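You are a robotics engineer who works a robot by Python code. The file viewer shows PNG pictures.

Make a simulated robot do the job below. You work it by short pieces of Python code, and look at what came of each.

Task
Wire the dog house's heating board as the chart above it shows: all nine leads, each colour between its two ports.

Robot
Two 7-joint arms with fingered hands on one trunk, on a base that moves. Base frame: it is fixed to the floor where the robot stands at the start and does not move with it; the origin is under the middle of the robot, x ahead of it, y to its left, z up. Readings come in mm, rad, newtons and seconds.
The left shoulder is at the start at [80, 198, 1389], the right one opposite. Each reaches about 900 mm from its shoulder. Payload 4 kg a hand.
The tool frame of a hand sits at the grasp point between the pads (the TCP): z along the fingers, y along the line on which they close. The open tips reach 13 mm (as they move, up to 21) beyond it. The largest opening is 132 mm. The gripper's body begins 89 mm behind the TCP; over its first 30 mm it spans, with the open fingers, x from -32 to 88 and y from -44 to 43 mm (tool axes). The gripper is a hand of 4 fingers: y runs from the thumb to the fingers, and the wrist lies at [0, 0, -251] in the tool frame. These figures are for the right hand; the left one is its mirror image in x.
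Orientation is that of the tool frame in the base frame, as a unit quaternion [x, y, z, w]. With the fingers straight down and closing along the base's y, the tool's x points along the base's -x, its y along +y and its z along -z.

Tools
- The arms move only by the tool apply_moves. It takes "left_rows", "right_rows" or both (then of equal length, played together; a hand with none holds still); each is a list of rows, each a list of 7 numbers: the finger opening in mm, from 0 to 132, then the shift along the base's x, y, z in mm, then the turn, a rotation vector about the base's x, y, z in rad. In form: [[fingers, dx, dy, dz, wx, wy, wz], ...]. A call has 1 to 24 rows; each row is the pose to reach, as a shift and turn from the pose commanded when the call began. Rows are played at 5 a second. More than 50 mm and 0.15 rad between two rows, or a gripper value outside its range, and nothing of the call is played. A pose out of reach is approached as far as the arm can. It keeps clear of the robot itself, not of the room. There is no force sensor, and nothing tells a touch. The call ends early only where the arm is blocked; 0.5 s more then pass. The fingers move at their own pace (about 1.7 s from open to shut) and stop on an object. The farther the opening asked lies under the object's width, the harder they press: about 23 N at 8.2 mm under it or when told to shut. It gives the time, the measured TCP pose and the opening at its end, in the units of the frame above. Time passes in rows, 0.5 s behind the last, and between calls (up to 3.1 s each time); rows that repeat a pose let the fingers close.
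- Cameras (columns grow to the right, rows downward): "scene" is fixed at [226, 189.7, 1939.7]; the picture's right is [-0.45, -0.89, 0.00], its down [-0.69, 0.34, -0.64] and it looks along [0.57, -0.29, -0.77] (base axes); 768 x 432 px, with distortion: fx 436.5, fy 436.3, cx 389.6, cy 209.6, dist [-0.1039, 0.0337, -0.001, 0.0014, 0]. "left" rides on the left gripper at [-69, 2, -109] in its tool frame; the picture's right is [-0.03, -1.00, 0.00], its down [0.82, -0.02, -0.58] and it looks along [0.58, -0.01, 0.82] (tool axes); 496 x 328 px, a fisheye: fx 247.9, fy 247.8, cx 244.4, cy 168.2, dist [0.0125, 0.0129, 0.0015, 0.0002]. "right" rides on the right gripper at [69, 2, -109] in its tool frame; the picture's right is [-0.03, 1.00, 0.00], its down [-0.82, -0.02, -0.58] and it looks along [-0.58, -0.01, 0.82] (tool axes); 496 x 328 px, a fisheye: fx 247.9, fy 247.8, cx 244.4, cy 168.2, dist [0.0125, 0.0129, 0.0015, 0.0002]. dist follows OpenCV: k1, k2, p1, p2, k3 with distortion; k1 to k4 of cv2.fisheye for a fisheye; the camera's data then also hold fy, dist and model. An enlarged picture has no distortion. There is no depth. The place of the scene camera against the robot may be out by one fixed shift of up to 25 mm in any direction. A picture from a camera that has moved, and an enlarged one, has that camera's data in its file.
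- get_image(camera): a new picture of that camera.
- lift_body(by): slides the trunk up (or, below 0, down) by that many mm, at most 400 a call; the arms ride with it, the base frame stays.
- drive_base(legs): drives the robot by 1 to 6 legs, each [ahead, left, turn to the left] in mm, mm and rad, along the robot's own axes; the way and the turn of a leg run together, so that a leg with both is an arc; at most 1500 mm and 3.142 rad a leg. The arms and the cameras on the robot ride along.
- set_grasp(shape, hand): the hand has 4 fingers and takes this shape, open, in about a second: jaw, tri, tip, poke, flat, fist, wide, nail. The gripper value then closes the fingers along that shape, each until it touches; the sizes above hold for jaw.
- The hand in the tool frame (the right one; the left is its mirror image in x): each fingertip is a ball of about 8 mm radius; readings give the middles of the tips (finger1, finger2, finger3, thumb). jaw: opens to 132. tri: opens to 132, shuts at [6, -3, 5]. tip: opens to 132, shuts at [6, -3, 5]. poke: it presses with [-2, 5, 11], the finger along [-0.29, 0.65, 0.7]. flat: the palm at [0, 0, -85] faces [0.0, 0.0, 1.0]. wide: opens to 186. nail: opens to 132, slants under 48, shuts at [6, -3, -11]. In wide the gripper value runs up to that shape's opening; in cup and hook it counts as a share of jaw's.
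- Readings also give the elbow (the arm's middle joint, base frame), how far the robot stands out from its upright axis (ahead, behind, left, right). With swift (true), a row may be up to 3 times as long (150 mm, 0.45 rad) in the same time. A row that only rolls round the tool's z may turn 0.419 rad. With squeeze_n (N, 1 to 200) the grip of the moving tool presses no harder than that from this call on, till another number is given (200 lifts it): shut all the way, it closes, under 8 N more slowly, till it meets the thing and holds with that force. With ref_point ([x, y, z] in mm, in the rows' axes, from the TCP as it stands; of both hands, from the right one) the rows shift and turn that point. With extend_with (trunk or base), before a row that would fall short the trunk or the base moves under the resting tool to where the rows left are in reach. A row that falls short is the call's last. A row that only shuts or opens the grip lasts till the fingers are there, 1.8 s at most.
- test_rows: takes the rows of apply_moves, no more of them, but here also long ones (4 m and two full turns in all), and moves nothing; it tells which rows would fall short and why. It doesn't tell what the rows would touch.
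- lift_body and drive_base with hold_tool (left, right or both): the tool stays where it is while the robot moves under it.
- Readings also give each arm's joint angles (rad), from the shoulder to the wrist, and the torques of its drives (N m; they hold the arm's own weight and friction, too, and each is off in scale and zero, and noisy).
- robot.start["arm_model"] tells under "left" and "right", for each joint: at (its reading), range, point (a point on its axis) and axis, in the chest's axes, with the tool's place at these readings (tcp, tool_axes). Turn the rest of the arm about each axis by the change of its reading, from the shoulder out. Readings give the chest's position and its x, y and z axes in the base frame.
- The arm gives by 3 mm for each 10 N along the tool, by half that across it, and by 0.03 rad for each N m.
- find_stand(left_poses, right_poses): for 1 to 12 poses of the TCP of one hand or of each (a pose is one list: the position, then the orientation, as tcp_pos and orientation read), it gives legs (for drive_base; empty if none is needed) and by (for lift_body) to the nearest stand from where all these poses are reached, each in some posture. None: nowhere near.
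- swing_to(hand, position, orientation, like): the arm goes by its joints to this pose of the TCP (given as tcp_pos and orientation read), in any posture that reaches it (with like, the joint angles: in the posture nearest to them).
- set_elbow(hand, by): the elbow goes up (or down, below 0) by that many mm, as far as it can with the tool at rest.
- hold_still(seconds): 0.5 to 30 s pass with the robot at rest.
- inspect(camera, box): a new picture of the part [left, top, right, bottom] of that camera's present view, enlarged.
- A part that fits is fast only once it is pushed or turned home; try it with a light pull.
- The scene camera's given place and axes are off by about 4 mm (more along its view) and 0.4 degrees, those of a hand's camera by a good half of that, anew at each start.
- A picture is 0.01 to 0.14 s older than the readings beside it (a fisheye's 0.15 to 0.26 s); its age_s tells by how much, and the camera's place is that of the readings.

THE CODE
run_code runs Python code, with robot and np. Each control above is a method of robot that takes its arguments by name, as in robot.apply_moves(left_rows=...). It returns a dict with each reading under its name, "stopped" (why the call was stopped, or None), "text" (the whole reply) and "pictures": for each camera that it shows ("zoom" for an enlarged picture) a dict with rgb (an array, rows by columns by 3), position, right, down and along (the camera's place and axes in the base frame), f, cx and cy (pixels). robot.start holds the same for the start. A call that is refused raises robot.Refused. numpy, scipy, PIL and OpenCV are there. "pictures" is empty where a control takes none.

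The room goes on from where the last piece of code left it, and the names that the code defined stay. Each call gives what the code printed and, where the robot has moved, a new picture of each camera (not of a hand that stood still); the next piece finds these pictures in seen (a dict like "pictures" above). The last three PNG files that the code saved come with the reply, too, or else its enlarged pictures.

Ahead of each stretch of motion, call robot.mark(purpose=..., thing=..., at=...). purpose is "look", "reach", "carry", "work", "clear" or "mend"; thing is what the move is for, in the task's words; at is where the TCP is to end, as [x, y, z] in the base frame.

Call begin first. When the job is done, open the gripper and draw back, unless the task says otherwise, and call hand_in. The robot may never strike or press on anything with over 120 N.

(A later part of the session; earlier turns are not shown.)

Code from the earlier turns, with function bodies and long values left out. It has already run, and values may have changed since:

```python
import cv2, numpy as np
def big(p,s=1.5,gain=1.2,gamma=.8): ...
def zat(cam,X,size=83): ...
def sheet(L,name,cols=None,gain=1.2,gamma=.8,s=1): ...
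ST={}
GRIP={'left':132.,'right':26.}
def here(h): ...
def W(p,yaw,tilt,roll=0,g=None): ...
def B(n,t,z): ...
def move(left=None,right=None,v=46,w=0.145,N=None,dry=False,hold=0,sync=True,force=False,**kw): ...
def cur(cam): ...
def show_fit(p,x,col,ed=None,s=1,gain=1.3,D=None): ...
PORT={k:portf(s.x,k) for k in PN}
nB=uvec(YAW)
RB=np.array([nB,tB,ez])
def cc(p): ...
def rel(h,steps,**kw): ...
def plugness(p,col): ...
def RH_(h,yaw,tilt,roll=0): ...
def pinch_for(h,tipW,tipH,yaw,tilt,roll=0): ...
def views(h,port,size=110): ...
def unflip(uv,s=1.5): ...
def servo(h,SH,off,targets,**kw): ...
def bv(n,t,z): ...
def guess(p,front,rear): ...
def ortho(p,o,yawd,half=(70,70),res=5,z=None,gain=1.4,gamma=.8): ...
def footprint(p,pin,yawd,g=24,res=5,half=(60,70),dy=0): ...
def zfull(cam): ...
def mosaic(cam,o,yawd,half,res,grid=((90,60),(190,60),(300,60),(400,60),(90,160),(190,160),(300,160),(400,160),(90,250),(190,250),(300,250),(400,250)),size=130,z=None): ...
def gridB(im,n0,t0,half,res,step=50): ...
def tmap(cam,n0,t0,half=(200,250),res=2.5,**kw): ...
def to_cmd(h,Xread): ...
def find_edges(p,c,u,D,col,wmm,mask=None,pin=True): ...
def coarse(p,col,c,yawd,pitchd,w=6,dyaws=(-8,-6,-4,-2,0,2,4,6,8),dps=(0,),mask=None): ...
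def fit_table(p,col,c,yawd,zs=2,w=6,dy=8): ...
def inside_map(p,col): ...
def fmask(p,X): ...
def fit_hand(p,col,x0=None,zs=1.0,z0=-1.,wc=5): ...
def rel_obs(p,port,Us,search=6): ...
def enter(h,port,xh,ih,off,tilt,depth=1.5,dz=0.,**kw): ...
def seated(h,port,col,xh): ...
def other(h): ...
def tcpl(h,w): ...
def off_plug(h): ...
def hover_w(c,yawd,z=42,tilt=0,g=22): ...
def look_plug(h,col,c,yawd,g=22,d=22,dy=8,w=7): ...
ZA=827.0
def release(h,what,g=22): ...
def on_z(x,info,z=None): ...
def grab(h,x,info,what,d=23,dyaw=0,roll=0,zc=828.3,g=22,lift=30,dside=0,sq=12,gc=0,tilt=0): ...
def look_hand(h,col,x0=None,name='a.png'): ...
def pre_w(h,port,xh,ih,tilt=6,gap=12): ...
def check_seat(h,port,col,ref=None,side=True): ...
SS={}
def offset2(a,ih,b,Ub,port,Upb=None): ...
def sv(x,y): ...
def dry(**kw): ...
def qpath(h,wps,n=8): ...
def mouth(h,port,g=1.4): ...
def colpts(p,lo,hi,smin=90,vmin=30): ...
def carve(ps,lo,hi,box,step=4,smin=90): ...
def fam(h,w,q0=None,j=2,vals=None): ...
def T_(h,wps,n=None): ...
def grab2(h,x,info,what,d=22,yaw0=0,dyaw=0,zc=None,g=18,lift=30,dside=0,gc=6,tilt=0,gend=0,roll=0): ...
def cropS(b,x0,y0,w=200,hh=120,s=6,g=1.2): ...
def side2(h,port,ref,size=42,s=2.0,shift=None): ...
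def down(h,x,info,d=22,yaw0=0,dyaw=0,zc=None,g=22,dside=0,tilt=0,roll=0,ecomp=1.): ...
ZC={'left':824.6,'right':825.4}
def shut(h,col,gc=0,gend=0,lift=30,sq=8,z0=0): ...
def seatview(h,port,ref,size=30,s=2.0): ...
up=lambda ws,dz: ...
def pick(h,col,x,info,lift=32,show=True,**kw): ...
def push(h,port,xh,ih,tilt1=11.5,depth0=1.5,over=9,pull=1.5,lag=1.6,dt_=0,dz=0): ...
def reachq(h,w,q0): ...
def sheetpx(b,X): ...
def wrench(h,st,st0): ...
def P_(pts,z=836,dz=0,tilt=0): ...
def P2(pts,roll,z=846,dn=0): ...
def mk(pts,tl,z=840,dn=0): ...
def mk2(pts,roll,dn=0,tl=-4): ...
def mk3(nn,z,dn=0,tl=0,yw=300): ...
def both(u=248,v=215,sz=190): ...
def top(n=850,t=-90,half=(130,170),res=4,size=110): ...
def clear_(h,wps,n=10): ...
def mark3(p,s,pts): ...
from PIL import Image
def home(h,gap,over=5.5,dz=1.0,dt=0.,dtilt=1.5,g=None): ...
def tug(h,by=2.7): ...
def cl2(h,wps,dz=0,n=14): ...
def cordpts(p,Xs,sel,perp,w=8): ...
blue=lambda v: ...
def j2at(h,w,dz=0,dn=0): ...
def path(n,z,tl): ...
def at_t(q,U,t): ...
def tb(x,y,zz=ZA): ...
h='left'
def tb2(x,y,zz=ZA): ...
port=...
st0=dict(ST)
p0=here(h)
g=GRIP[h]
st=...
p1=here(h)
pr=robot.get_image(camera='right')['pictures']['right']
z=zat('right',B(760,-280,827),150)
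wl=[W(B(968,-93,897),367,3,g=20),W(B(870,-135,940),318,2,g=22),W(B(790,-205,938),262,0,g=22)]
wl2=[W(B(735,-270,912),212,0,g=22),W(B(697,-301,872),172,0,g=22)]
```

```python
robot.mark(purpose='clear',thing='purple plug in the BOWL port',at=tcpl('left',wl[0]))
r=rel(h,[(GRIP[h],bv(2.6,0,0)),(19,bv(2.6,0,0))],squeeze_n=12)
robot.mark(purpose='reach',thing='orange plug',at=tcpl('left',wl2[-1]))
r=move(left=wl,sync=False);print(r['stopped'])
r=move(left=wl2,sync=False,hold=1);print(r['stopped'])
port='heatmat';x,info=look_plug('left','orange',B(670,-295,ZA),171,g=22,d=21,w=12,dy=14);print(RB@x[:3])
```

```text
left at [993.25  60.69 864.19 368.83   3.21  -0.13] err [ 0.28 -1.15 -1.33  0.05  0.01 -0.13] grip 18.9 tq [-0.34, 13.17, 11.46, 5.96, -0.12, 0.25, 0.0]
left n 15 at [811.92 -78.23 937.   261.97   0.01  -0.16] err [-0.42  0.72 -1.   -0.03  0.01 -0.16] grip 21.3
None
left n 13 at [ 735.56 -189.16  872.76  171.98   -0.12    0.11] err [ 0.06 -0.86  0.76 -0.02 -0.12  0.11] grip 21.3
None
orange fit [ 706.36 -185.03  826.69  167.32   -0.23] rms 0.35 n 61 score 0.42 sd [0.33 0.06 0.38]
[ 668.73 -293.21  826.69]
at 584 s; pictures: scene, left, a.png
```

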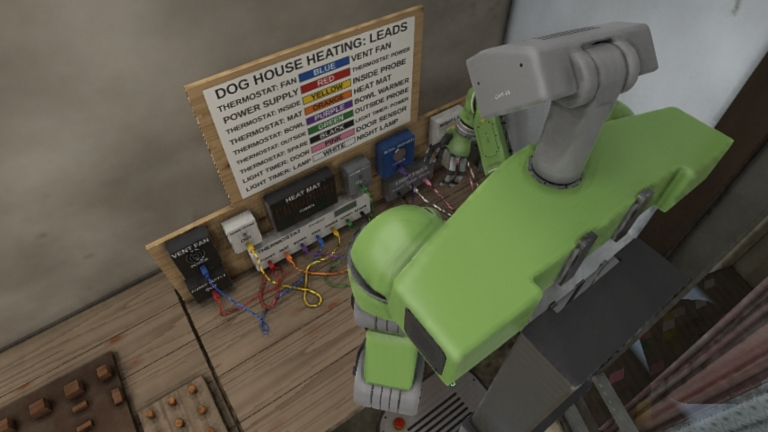

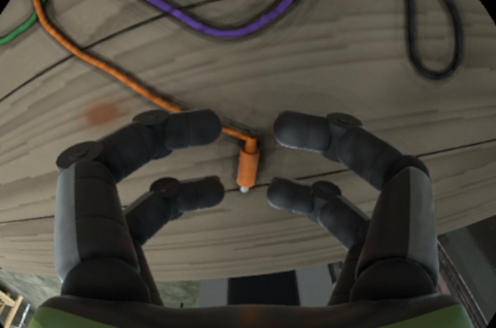

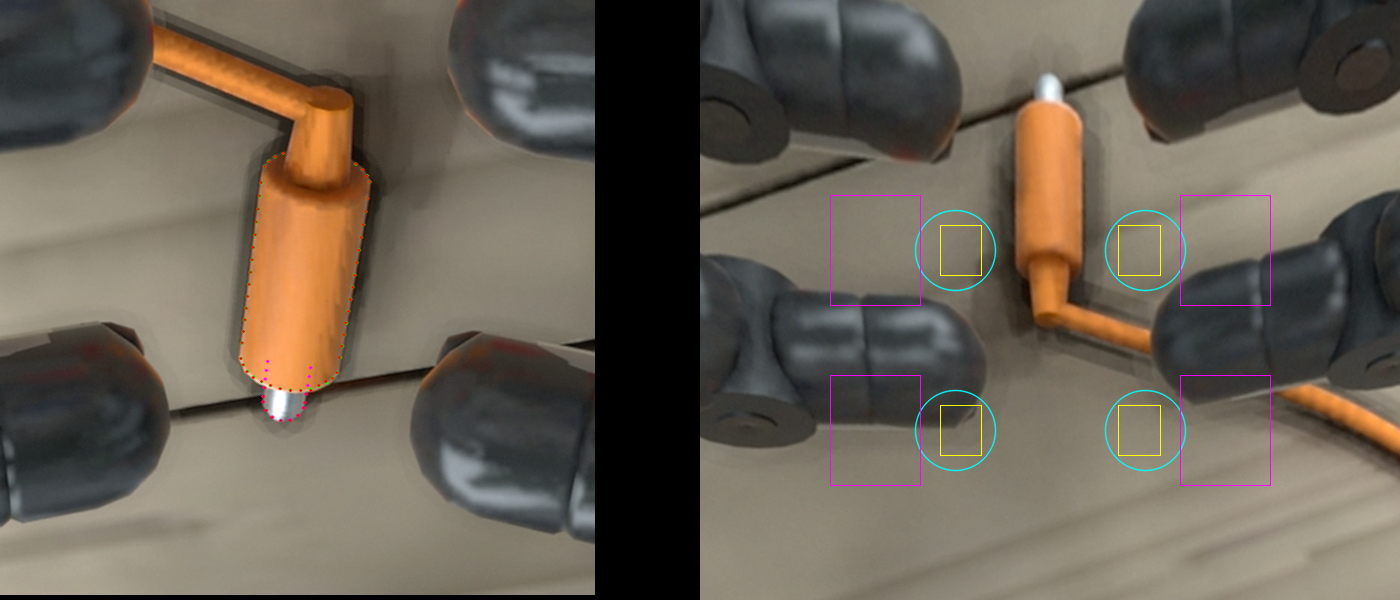

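```python
xh,ih=pick('left','orange',x,info,d=20.5,g=22,gc=6,lift=18,zc=ZC[h]+.5)
```

```text
left at [ 726.66 -187.58  843.48  167.6     0.25   -0.2 ] err [ 0.09  1.45  0.38  0.26  0.25 -0.2 ] grip 7.9 tq [-0.81, 6.55, 10.22, 5.28, -0.15, 0.23, 0.0]
tips [[-18.0, 4.9, -14.9], [18.0, 12.1, -12.8], [18.2, -11.6, -12.4], [-19.2, -8.9, -14.0]]
orange in hand [21.99  0.38  0.06  1.48  0.27] sd [0.48 0.06 0.38 0.39 0.82] rms 0.32 n 33 b [ 0.   -0.19 -0.05] S [28.79  0.56  0.09]
at 587 s; pictures: scene, left, a.png
```

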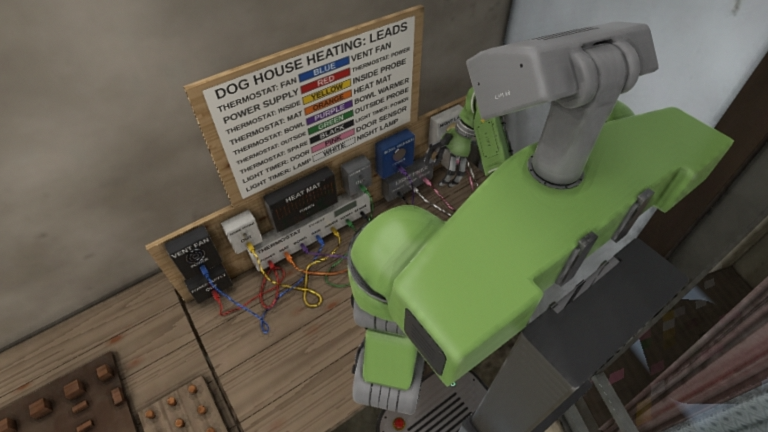

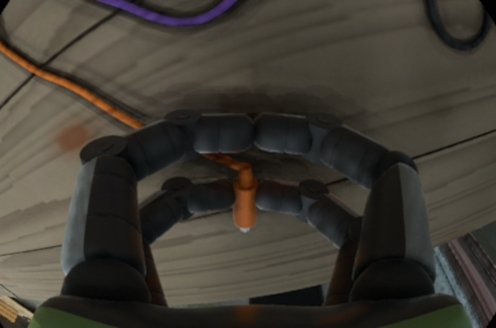

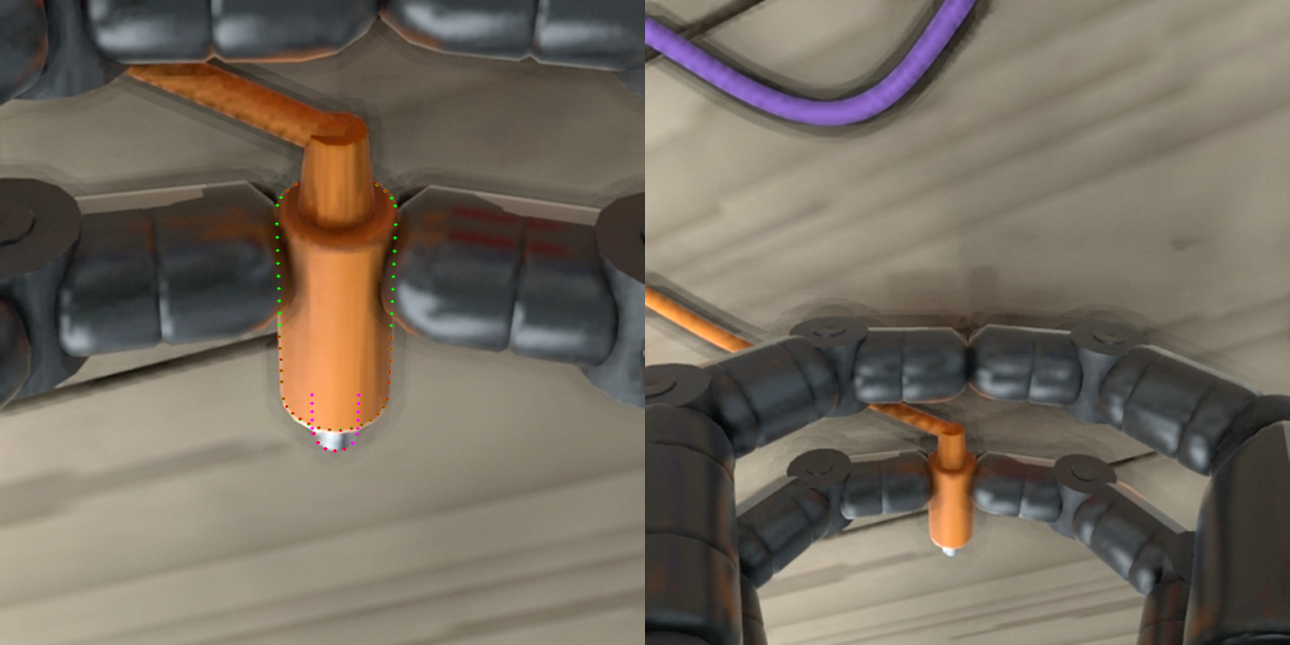

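```python
ih['S']=np.array([28.5,.4,-1.])
pw=pre_w(h,port,xh,ih,tilt=2.0,gap=13);print(pw,RB@pw[:3])
w1=[W(B(705,-288,888),196,0,g=2),W(B(760,-232,935),258,0,g=2),W(B(825,-175,965),312,1,g=2)]
t1=T_(h,w1);print(t1,T_(h,up(w1,15)));cl2(h,w1,0,8)
if t1.startswith('every'):
    robot.mark(purpose='carry',thing='orange plug to the heat mat',at=tcpl(h,pw))
    r=rel(h,[(2,[0,0,2]),(2,[0,0,12])],squeeze_n=30);print(r[h+'_fingertips'])
    r=move(left=w1,sync=False);print(r['stopped'])
    xh,ih,im=look_hand(h,'orange',xh);cur('right')
    sheet([im,big(zat('right',B(860,-220,880),110),1.5,1.6)[::-1,::-1]],'a.png')
```

```text
[977.36  19.22 985.99 367.51   2.     0.  ] [ 968.34 -133.85  985.99]
every row is in reach every row is in reach
[ 698. -293.  874.] d438 j2 -0.45 j3 0.92 j4 1.25 j5 2.41 j6 2.13 j7 -1.58 e0 el[ 499.  -77. 1105.]
[ 710. -283.  896.] d423 j2 -0.47 j3 0.95 j4 1.30 j5 2.35 j6 2.23 j7 -1.38 e0 el[ 500.  -75. 1107.]
[ 725. -268.  911.] d412 j2 -0.48 j3 0.97 j4 1.34 j5 2.30 j6 2.31 j7 -1.19 e0 el[ 500.  -72. 1109.]
[ 742. -251.  923.] d403 j2 -0.49 j3 0.98 j4 1.38 j5 2.25 j6 2.38 j7 -1.00 e0 el[ 501.  -70. 1109.]
[ 760. -232.  935.] d396 j2 -0.48 j3 0.98 j4 1.40 j5 2.20 j6 2.45 j7 -0.80 e0 el[ 504.  -69. 1110.]
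[ 779. -214.  946.] d394 j2 -0.46 j3 0.98 j4 1.42 j5 2.15 j6 2.52 j7 -0.61 e0 el[ 511.  -69. 1111.]
[ 801. -195.  956.] d394 j2 -0.42 j3 0.96 j4 1.43 j5 2.10 j6 2.58 j7 -0.42 e0 el[ 521.  -70. 1111.]
[ 825. -175.  965.] d399 j2 -0.36 j3 0.93 j4 1.43 j5 2.06 j6 2.63 j7 -0.21 e0 el[ 534.  -70. 1110.]
left at [ 725.26 -189.16  855.68  167.6     0.24   -0.09] err [-1.3  -0.13  0.58  0.26  0.24 -0.09] grip 3.2 tq [-0.76, 6.06, 10.89, 5.26, -0.17, 0.24, 0.02]
[[-17.6, 3.6, -13.1], [17.7, 10.3, -12.9], [18.2, -11.6, -12.4], [-19.2, -5.6, -11.3]]
left n 19 at [842.47 -44.74 964.94 312.1    0.77  -0.04] err [ 0.26 -0.9  -0.06  0.1  -0.23 -0.04] grip 2.5
None
orange in hand [21.45  1.08 -2.19  0.72 -2.6 ] sd [0.54 0.05 0.44 0.43 0.81] rms 0.34 n 33 b [ 0.    0.81 -1.21] S [28.24  1.17 -2.5 ]
at 592 s; pictures: scene, left, a.png
```

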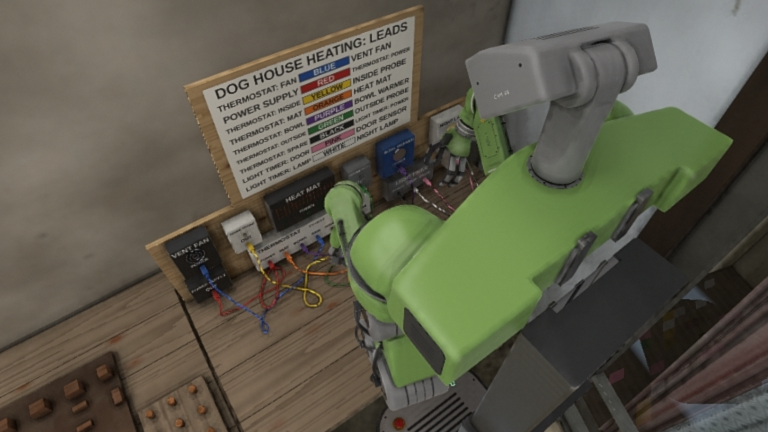

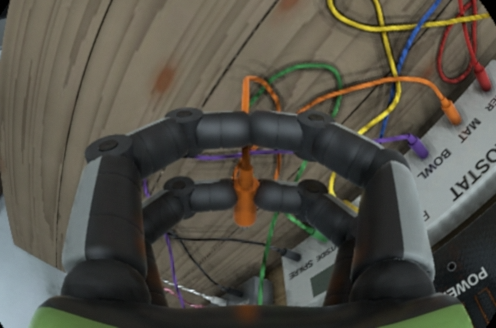

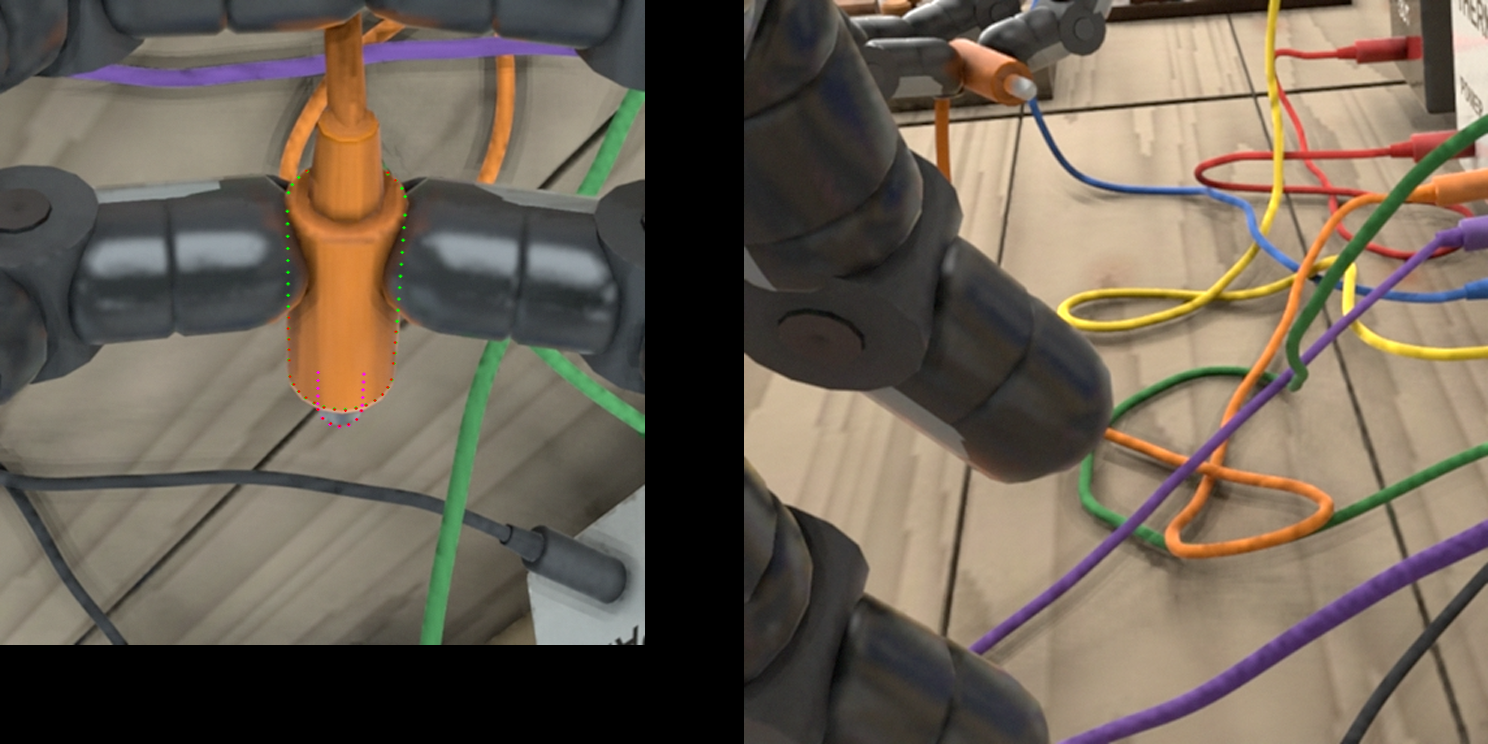

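```python
ih['S']=np.array([28.3,1.1,-2.5])
pw=pre_w(h,port,xh,ih,tilt=2.5,gap=13)
w2=[W(B(900,-138,986),362,2.5,g=2),(pw,2.)]
print(T_(h,w2))
r=move(left=w2,v=36,sync=False,hold=1);print(r['stopped'])
a,b=views(h,port);xh,ih=fit_hand(a,'orange',xh)
sheet([show_fit(ih['q'],xh,'orange',ih['eds'][0],1.5,1.4),big(b,1.5,1.2)[::-1,::-1]],'a.png')
Image.fromarray(cropS(b,880,320,310,110,6,g=1.8)).save('b.png')
```

```text
every row is in reach
left n 10 at [976.64  17.18 987.45 368.26   2.43   0.17] err [-1.01 -0.99  0.2  -0.01 -0.07  0.17] grip 2.5
None
orange in hand [23.52  0.1  -1.81  0.98 -0.12] sd [0.62 0.06 0.46 0.41 1.15] rms 0.93 n 28 b [ 0.   -0.3  -1.76] S [30.32  0.22 -1.83]
at 594 s; pictures: scene, left, a.png, b.png
```

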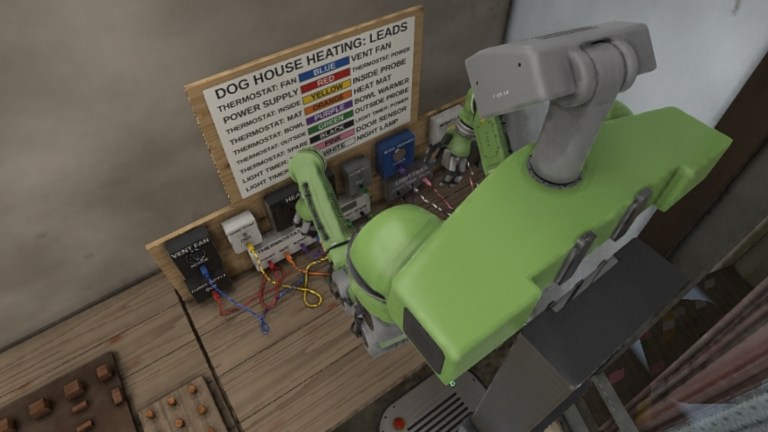

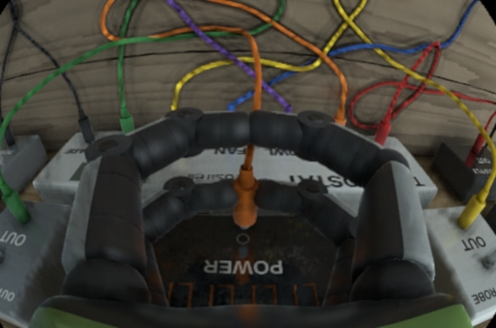

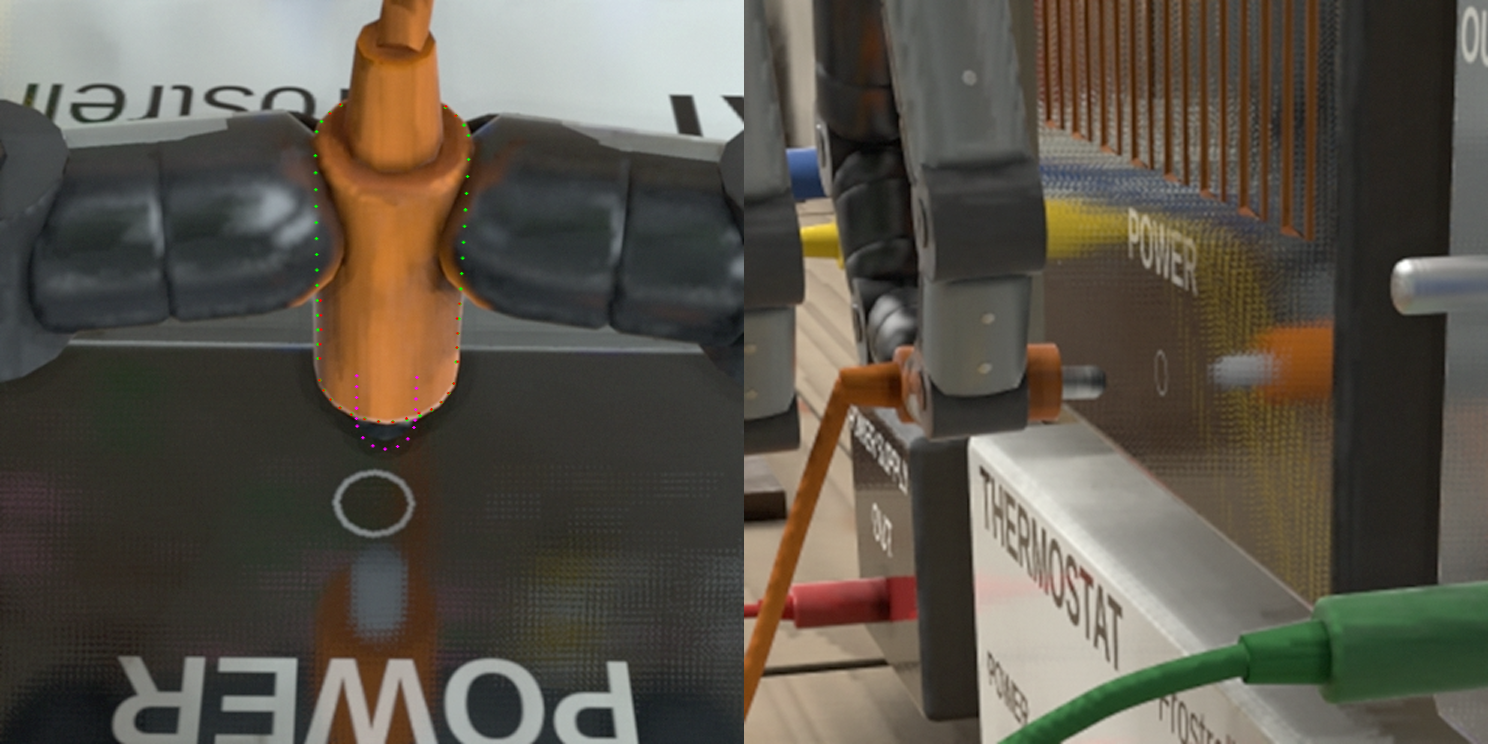

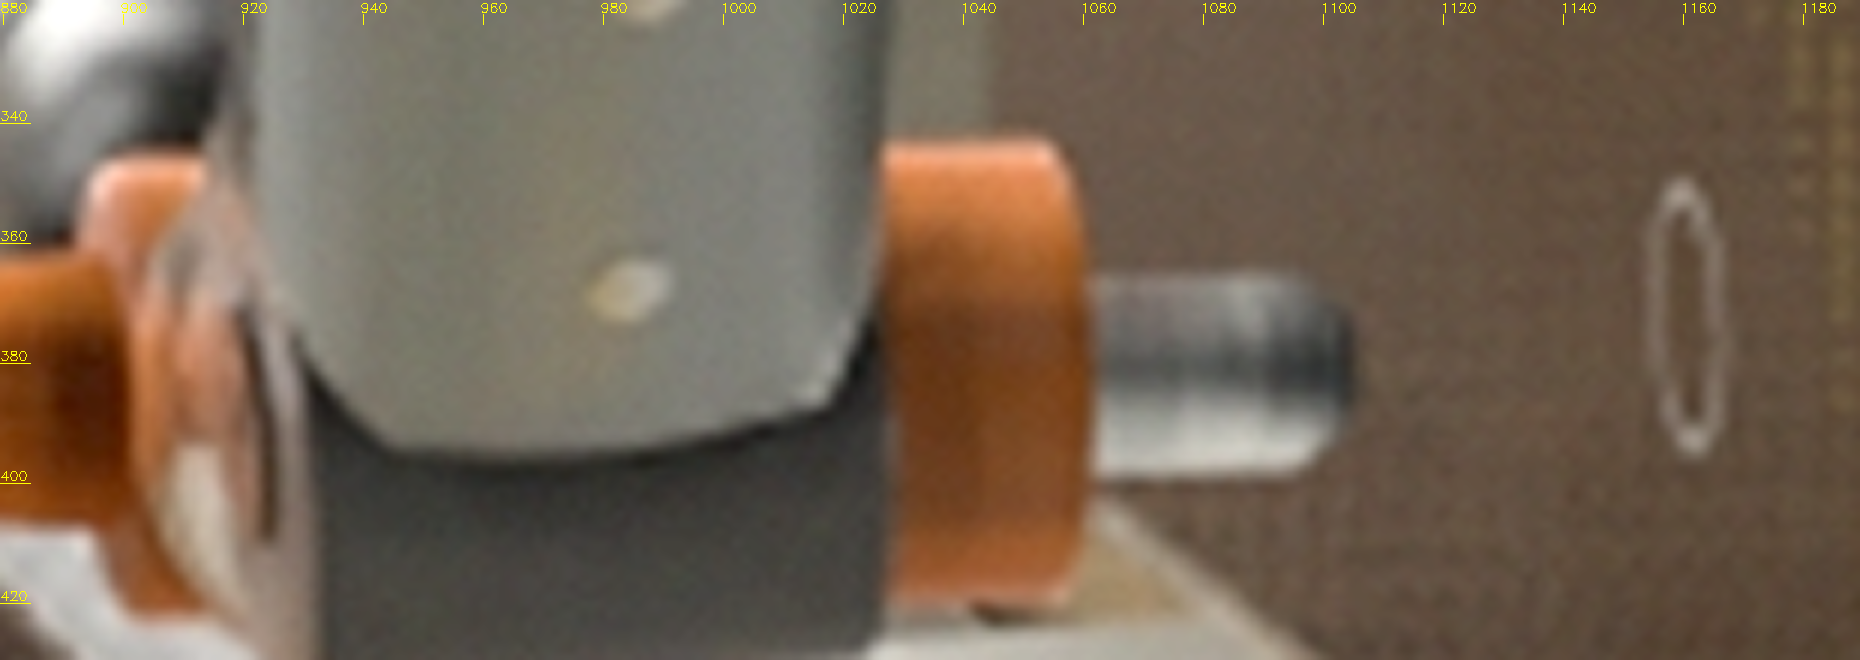

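```python
off=offset2(a,ih,b,sv(1089.5,381.5),port,sv(1160.5,372.3))
q=dict(cc(b));q['position']=q['position']+SS['sideshift']
tipB=at_t(q,sv(1089.5,381.5),(RB@PORT[port]+off)[1]);tail=at_t(q,sv(898,384),tipB[1]);print(tipB-RB@PORT[port],tail,np.degrees(np.arctan2(tipB[2]-tail[2],tipB[0]-tail[0])),np.linalg.norm(tipB-tail))
print(RB@here(h)[:3])
```

```text
own port r 3.30 e 0.018 cam shift [-1.44  2.62 -1.96] mono [-13.62   0.88   0.47]
side port r 2.97 e 0.239 cam shift [-1.34  0.11 -1.39] two views [-12.64   0.91  -0.74] [0.33, 0.33]
[-12.84   0.91  -1.  ] [ 962.41 -133.27  985.07] -2.620106189444907 34.6428049726163
[ 967.31 -135.75  987.45]
at 594 s; pictures: none, as the robot has not moved
```

```python
off=np.array([-12.8,.9,-1.]);ih['S']=np.array([29.7,.2,-5.])
r=enter(h,port,xh,ih,off,3.2,depth=2,dz=0.6)
a,b=mouth(h,port)
```

```text
left at [991.93  19.49 986.73 368.16   3.01   0.36] err [-0.42 -0.24 -1.75  0.14 -0.19  0.36] grip 2.5 tq [0.14, 15.73, 12.63, 6.08, -0.32, -0.5, 0.1]
at 595 s; pictures: scene, left, a.png
```

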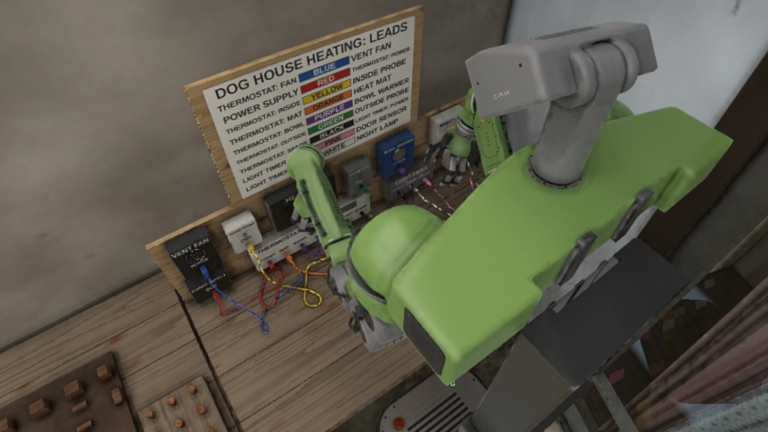

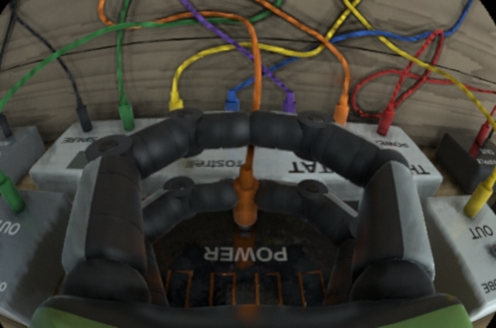

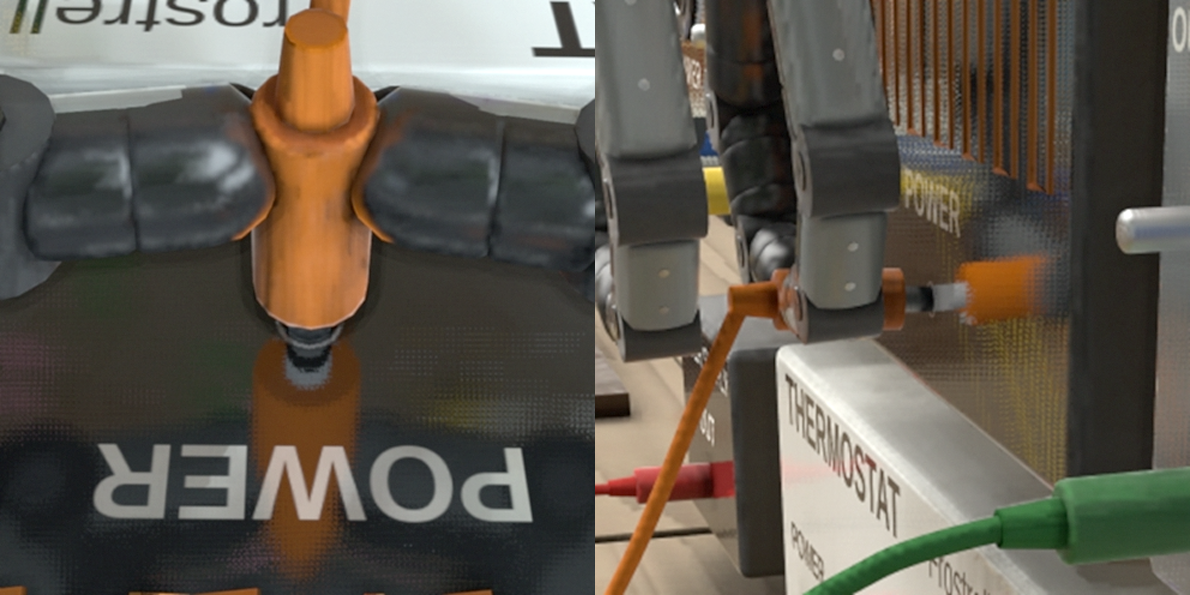

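```python
st0=dict(ST);p0=here(h)
r=home(h,6.0,over=6.3,dz=1.2,dtilt=1.2)
print(RB@(here(h)-p0)[:3],wrench(h,ST,st0)[0])
a,b=mouth(h,port)
```

```text
left at [998.56  19.4  986.51 368.15   4.26   0.16] err [-5.93 -2.26 -3.18  0.14 -0.14  0.16] grip 2.5 tq [0.85, 22.15, 16.15, 8.1, -0.63, -2.09, 0.09]
[ 6.54 -1.13 -0.22] [11.72 -0.63  1.72]
at 597 s; pictures: scene, left, a.png
```

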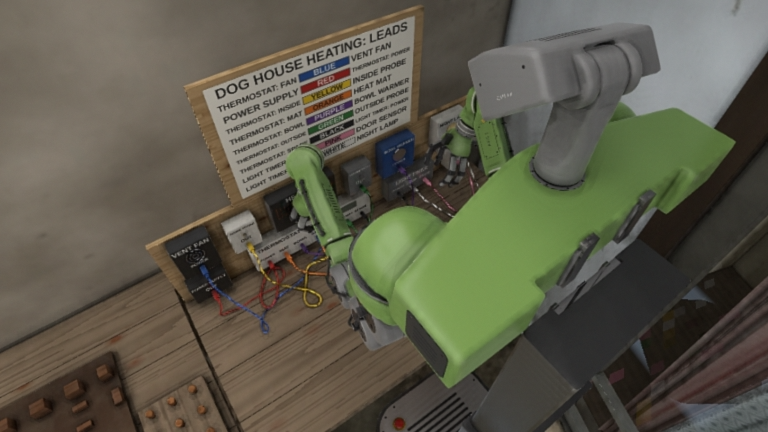

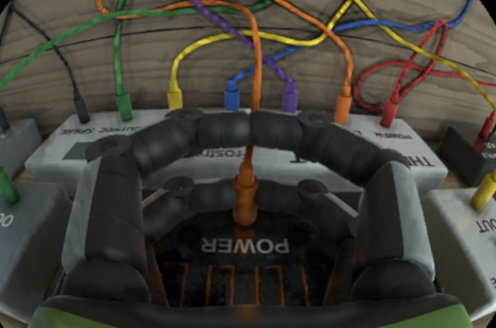

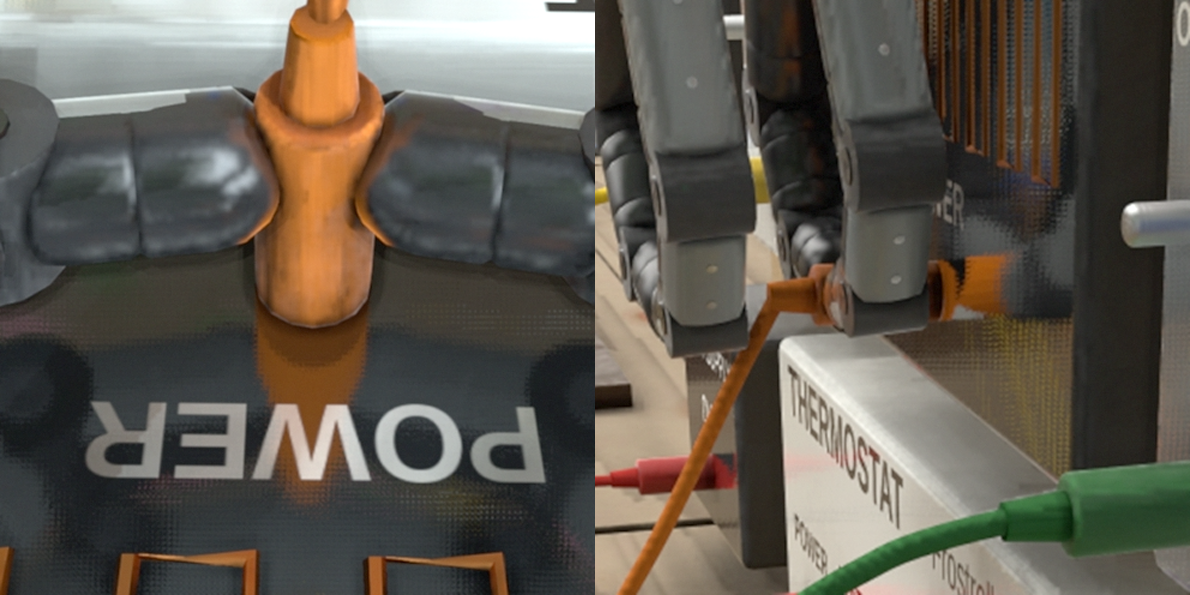

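```python
p1=here(h)
r=tug(h,4.0);print(RB@(here(h)-p1)[:3],wrench(h,ST,st0)[0])
a,b=mouth(h,port)
```

```text
left at [998.82  21.07 986.08 368.16   4.5    0.25] err [ 4.41  1.01 -1.22  0.14  0.1   0.25] grip 2.2 tq [-0.31, 12.66, 11.29, 5.23, -0.39, 0.24, 0.06]
[ 0.51  1.61 -0.43] [-6.59  1.18  0.21]
at 598 s; pictures: scene, right, a.png
```

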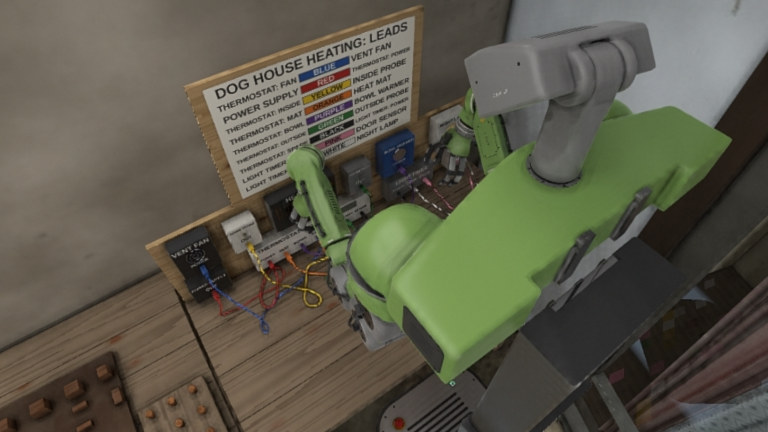

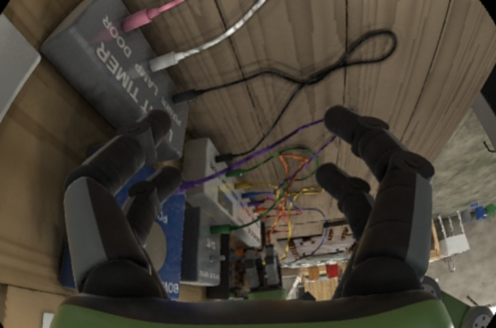

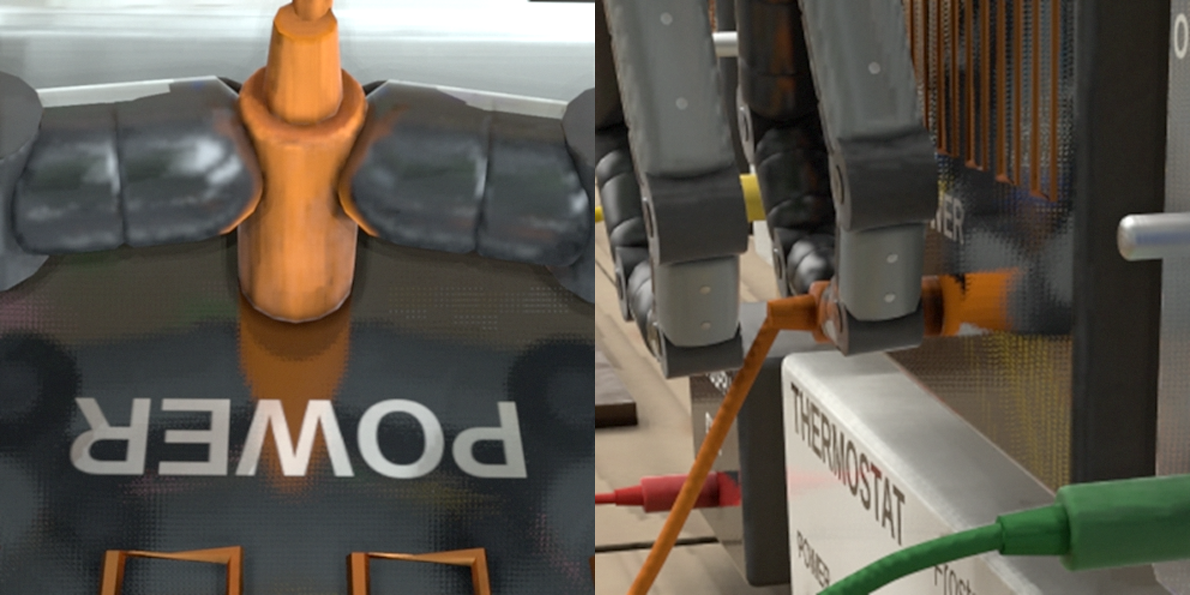

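```python
wl=[W(B(960,-134,1018),368,5,g=24),W(B(820,-120,1035),366,22,g=90)]
t1=T_(h,wl);print(t1,T_(h,up(wl,15)));cl2(h,wl,0,4)
if t1.startswith('every'):
    robot.mark(purpose='clear',thing='orange plug in the heat mat',at=tcpl('left',wl[-1]))
    r=rel(h,[(GRIP[h],bv(3.4,0,0)),(22,bv(3.4,0,0))],squeeze_n=12)
    r=move(left=wl,sync=False,hold=1);print(r['stopped'])
def chk(cam,ports,name,mm=62):
    cur(cam);q0=robot.get_image(camera=cam)['pictures'][cam];L=[]
    for p in ports:
        d=np.linalg.norm(PORT[p]-q0['position'])
        try:
            z=zat(cam,PORT[p]-12*nB,max(14,248*mm/d));I=np.ascontiguousarray(cv2.resize(big(z,1,1.6),(390,390),interpolation=cv2.INTER_AREA)[::-1,::-1] if cam!='scene' else big(z,1,1.3))
            cv2.putText(I,p,(5,22),0,.7,(0,255,255),2);L.append(I)
        except Exception as e: print(p,e)
    sheet(L,name,cols=5)
chk('right',['supply','T_power','T_mat','T_bowl','T_fan','T_inside','T_outside','T_spare','L_power','L_lamp','L_door','vent','inside','heatmat','outside'],'a.png')
```

```text
every row is in reach every row is in reach
[ 960. -134. 1018.] d469 j2 0.13 j3 0.68 j4 1.29 j5 1.98 j6 2.70 j7 0.58 e0 el[ 643.  -83. 1134.]
[ 924. -131. 1027.] d423 j2 -0.06 j3 0.80 j4 1.42 j5 1.92 j6 2.75 j7 0.53 e0 el[ 605.  -78. 1123.]
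[ 877. -126. 1033.] d358 j2 -0.26 j3 0.79 j4 1.71 j5 1.95 j6 2.70 j7 0.58 e0 el[ 549.  -69. 1101.]
[ 820. -120. 1035.] d280 j2 -0.45 j3 0.62 j4 2.12 j5 2.12 j6 2.45 j7 0.79 e0 el[ 467.  -50. 1079.]
left at [997.01  21.5  985.78 368.27   4.5    0.25] err [-0.76  0.92 -1.52  0.26  0.1   0.25] grip 22.1 tq [-0.53, 13.82, 11.53, 5.42, -0.04, 0.16, 0.06]
left n 7 at [ 829.22   10.47 1035.03  365.98   21.95    0.13] err [ 0.54  0.77  0.03 -0.02 -0.05  0.13] grip 86.4
None
at 601 s; pictures: scene, left, a.png
```

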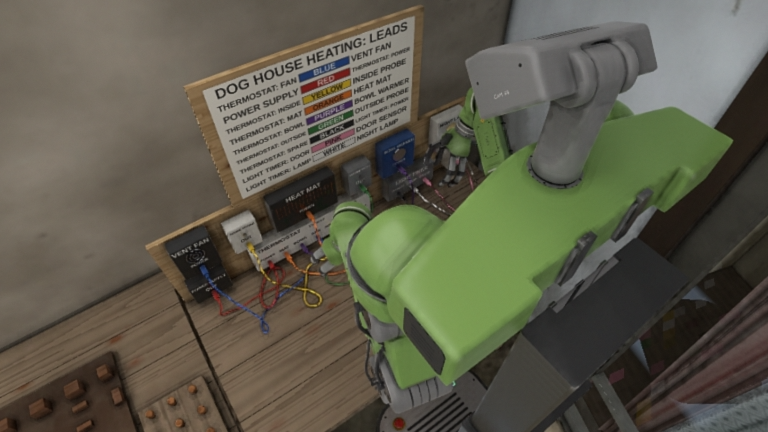

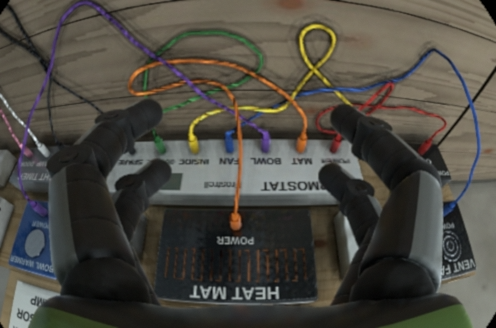

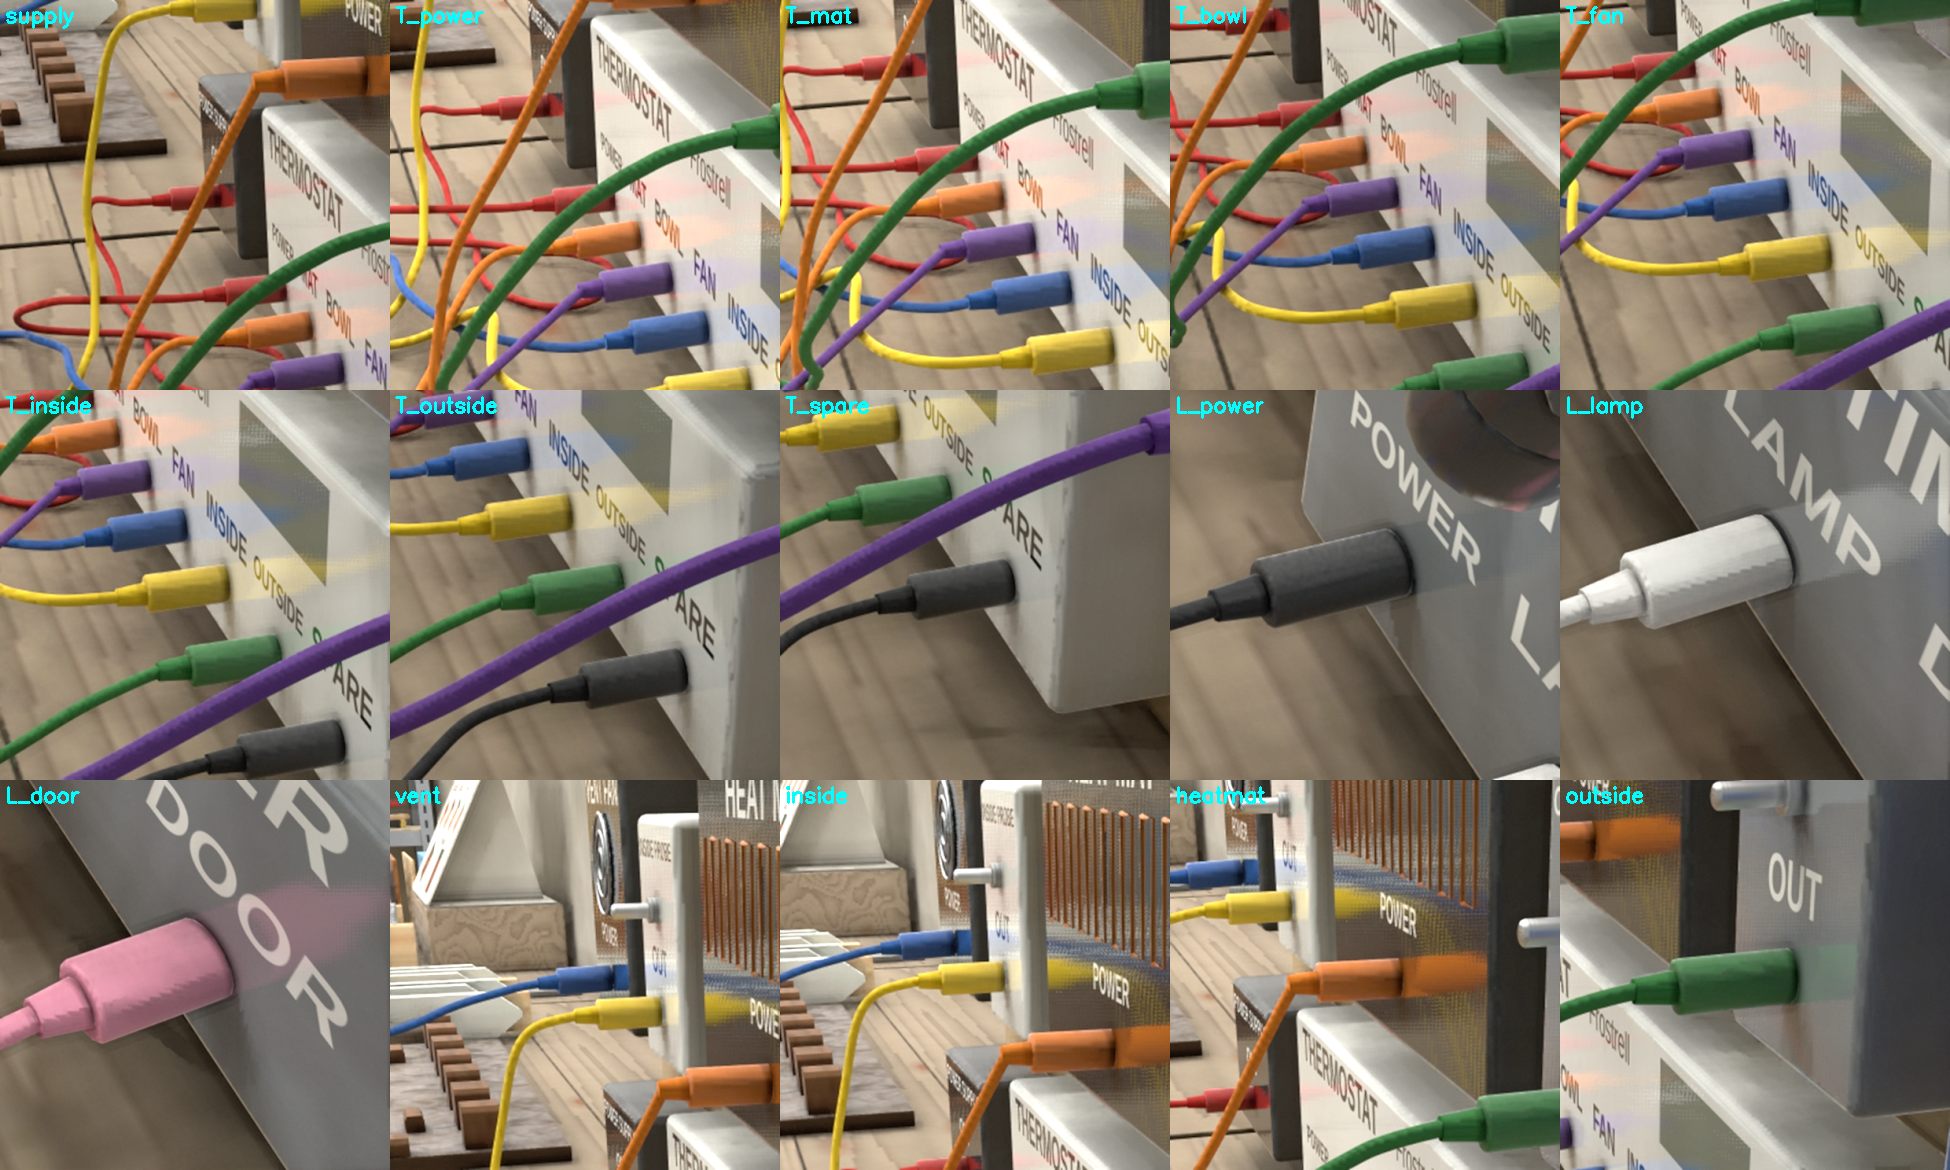

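```python
wr=[W(B(830,-545,1035),20,20,g=90)]
t1=T_('right',wr);print(t1,T_('right',up(wr,15)));cl2('right',wr,0,4)
if t1.startswith('every'):
    robot.mark(purpose='clear',thing='heating board',at=tcpl('right',wr[-1]))
    r=move(right=wr,sync=False,hold=1);print(r['stopped'])
chk('right',['bowl','lamp','door','L_door','L_power'],'a.png',mm=55)
z=robot.inspect(camera='scene',box=[180,0,440,215])['pictures']['zoom']
Image.fromarray(big(z,1.8,1.2)).save('b.png')
```

```text
every row is in reach every row is in reach
[ 885. -522. 1029.] d422 j2 -0.07 j3 0.72 j4 1.48 j5 2.36 j6 2.81 j7 -0.94 e0 el[ 578. -500. 1110.]
[ 866. -530. 1031.] d381 j2 -0.15 j3 0.64 j4 1.71 j5 2.35 j6 2.76 j7 -0.63 e0 el[ 549. -487. 1093.]
[ 848. -537. 1033.] d345 j2 -0.21 j3 0.58 j4 1.90 j5 2.31 j6 2.71 j7 -0.34 e0 el[ 525. -474. 1082.]
[ 830. -545. 1035.] d316 j2 -0.26 j3 0.53 j4 2.04 j5 2.21 j6 2.70 j7 -0.06 e0 el[ 505. -463. 1075.]
right n 10 at [ 903.45 -408.99 1033.37   19.98   20.33   -0.19] err [-1.56 -0.48 -1.63 -0.02  0.33 -0.19] grip 87.6
None
at 604 s; pictures: scene, right, a.png, b.png
```

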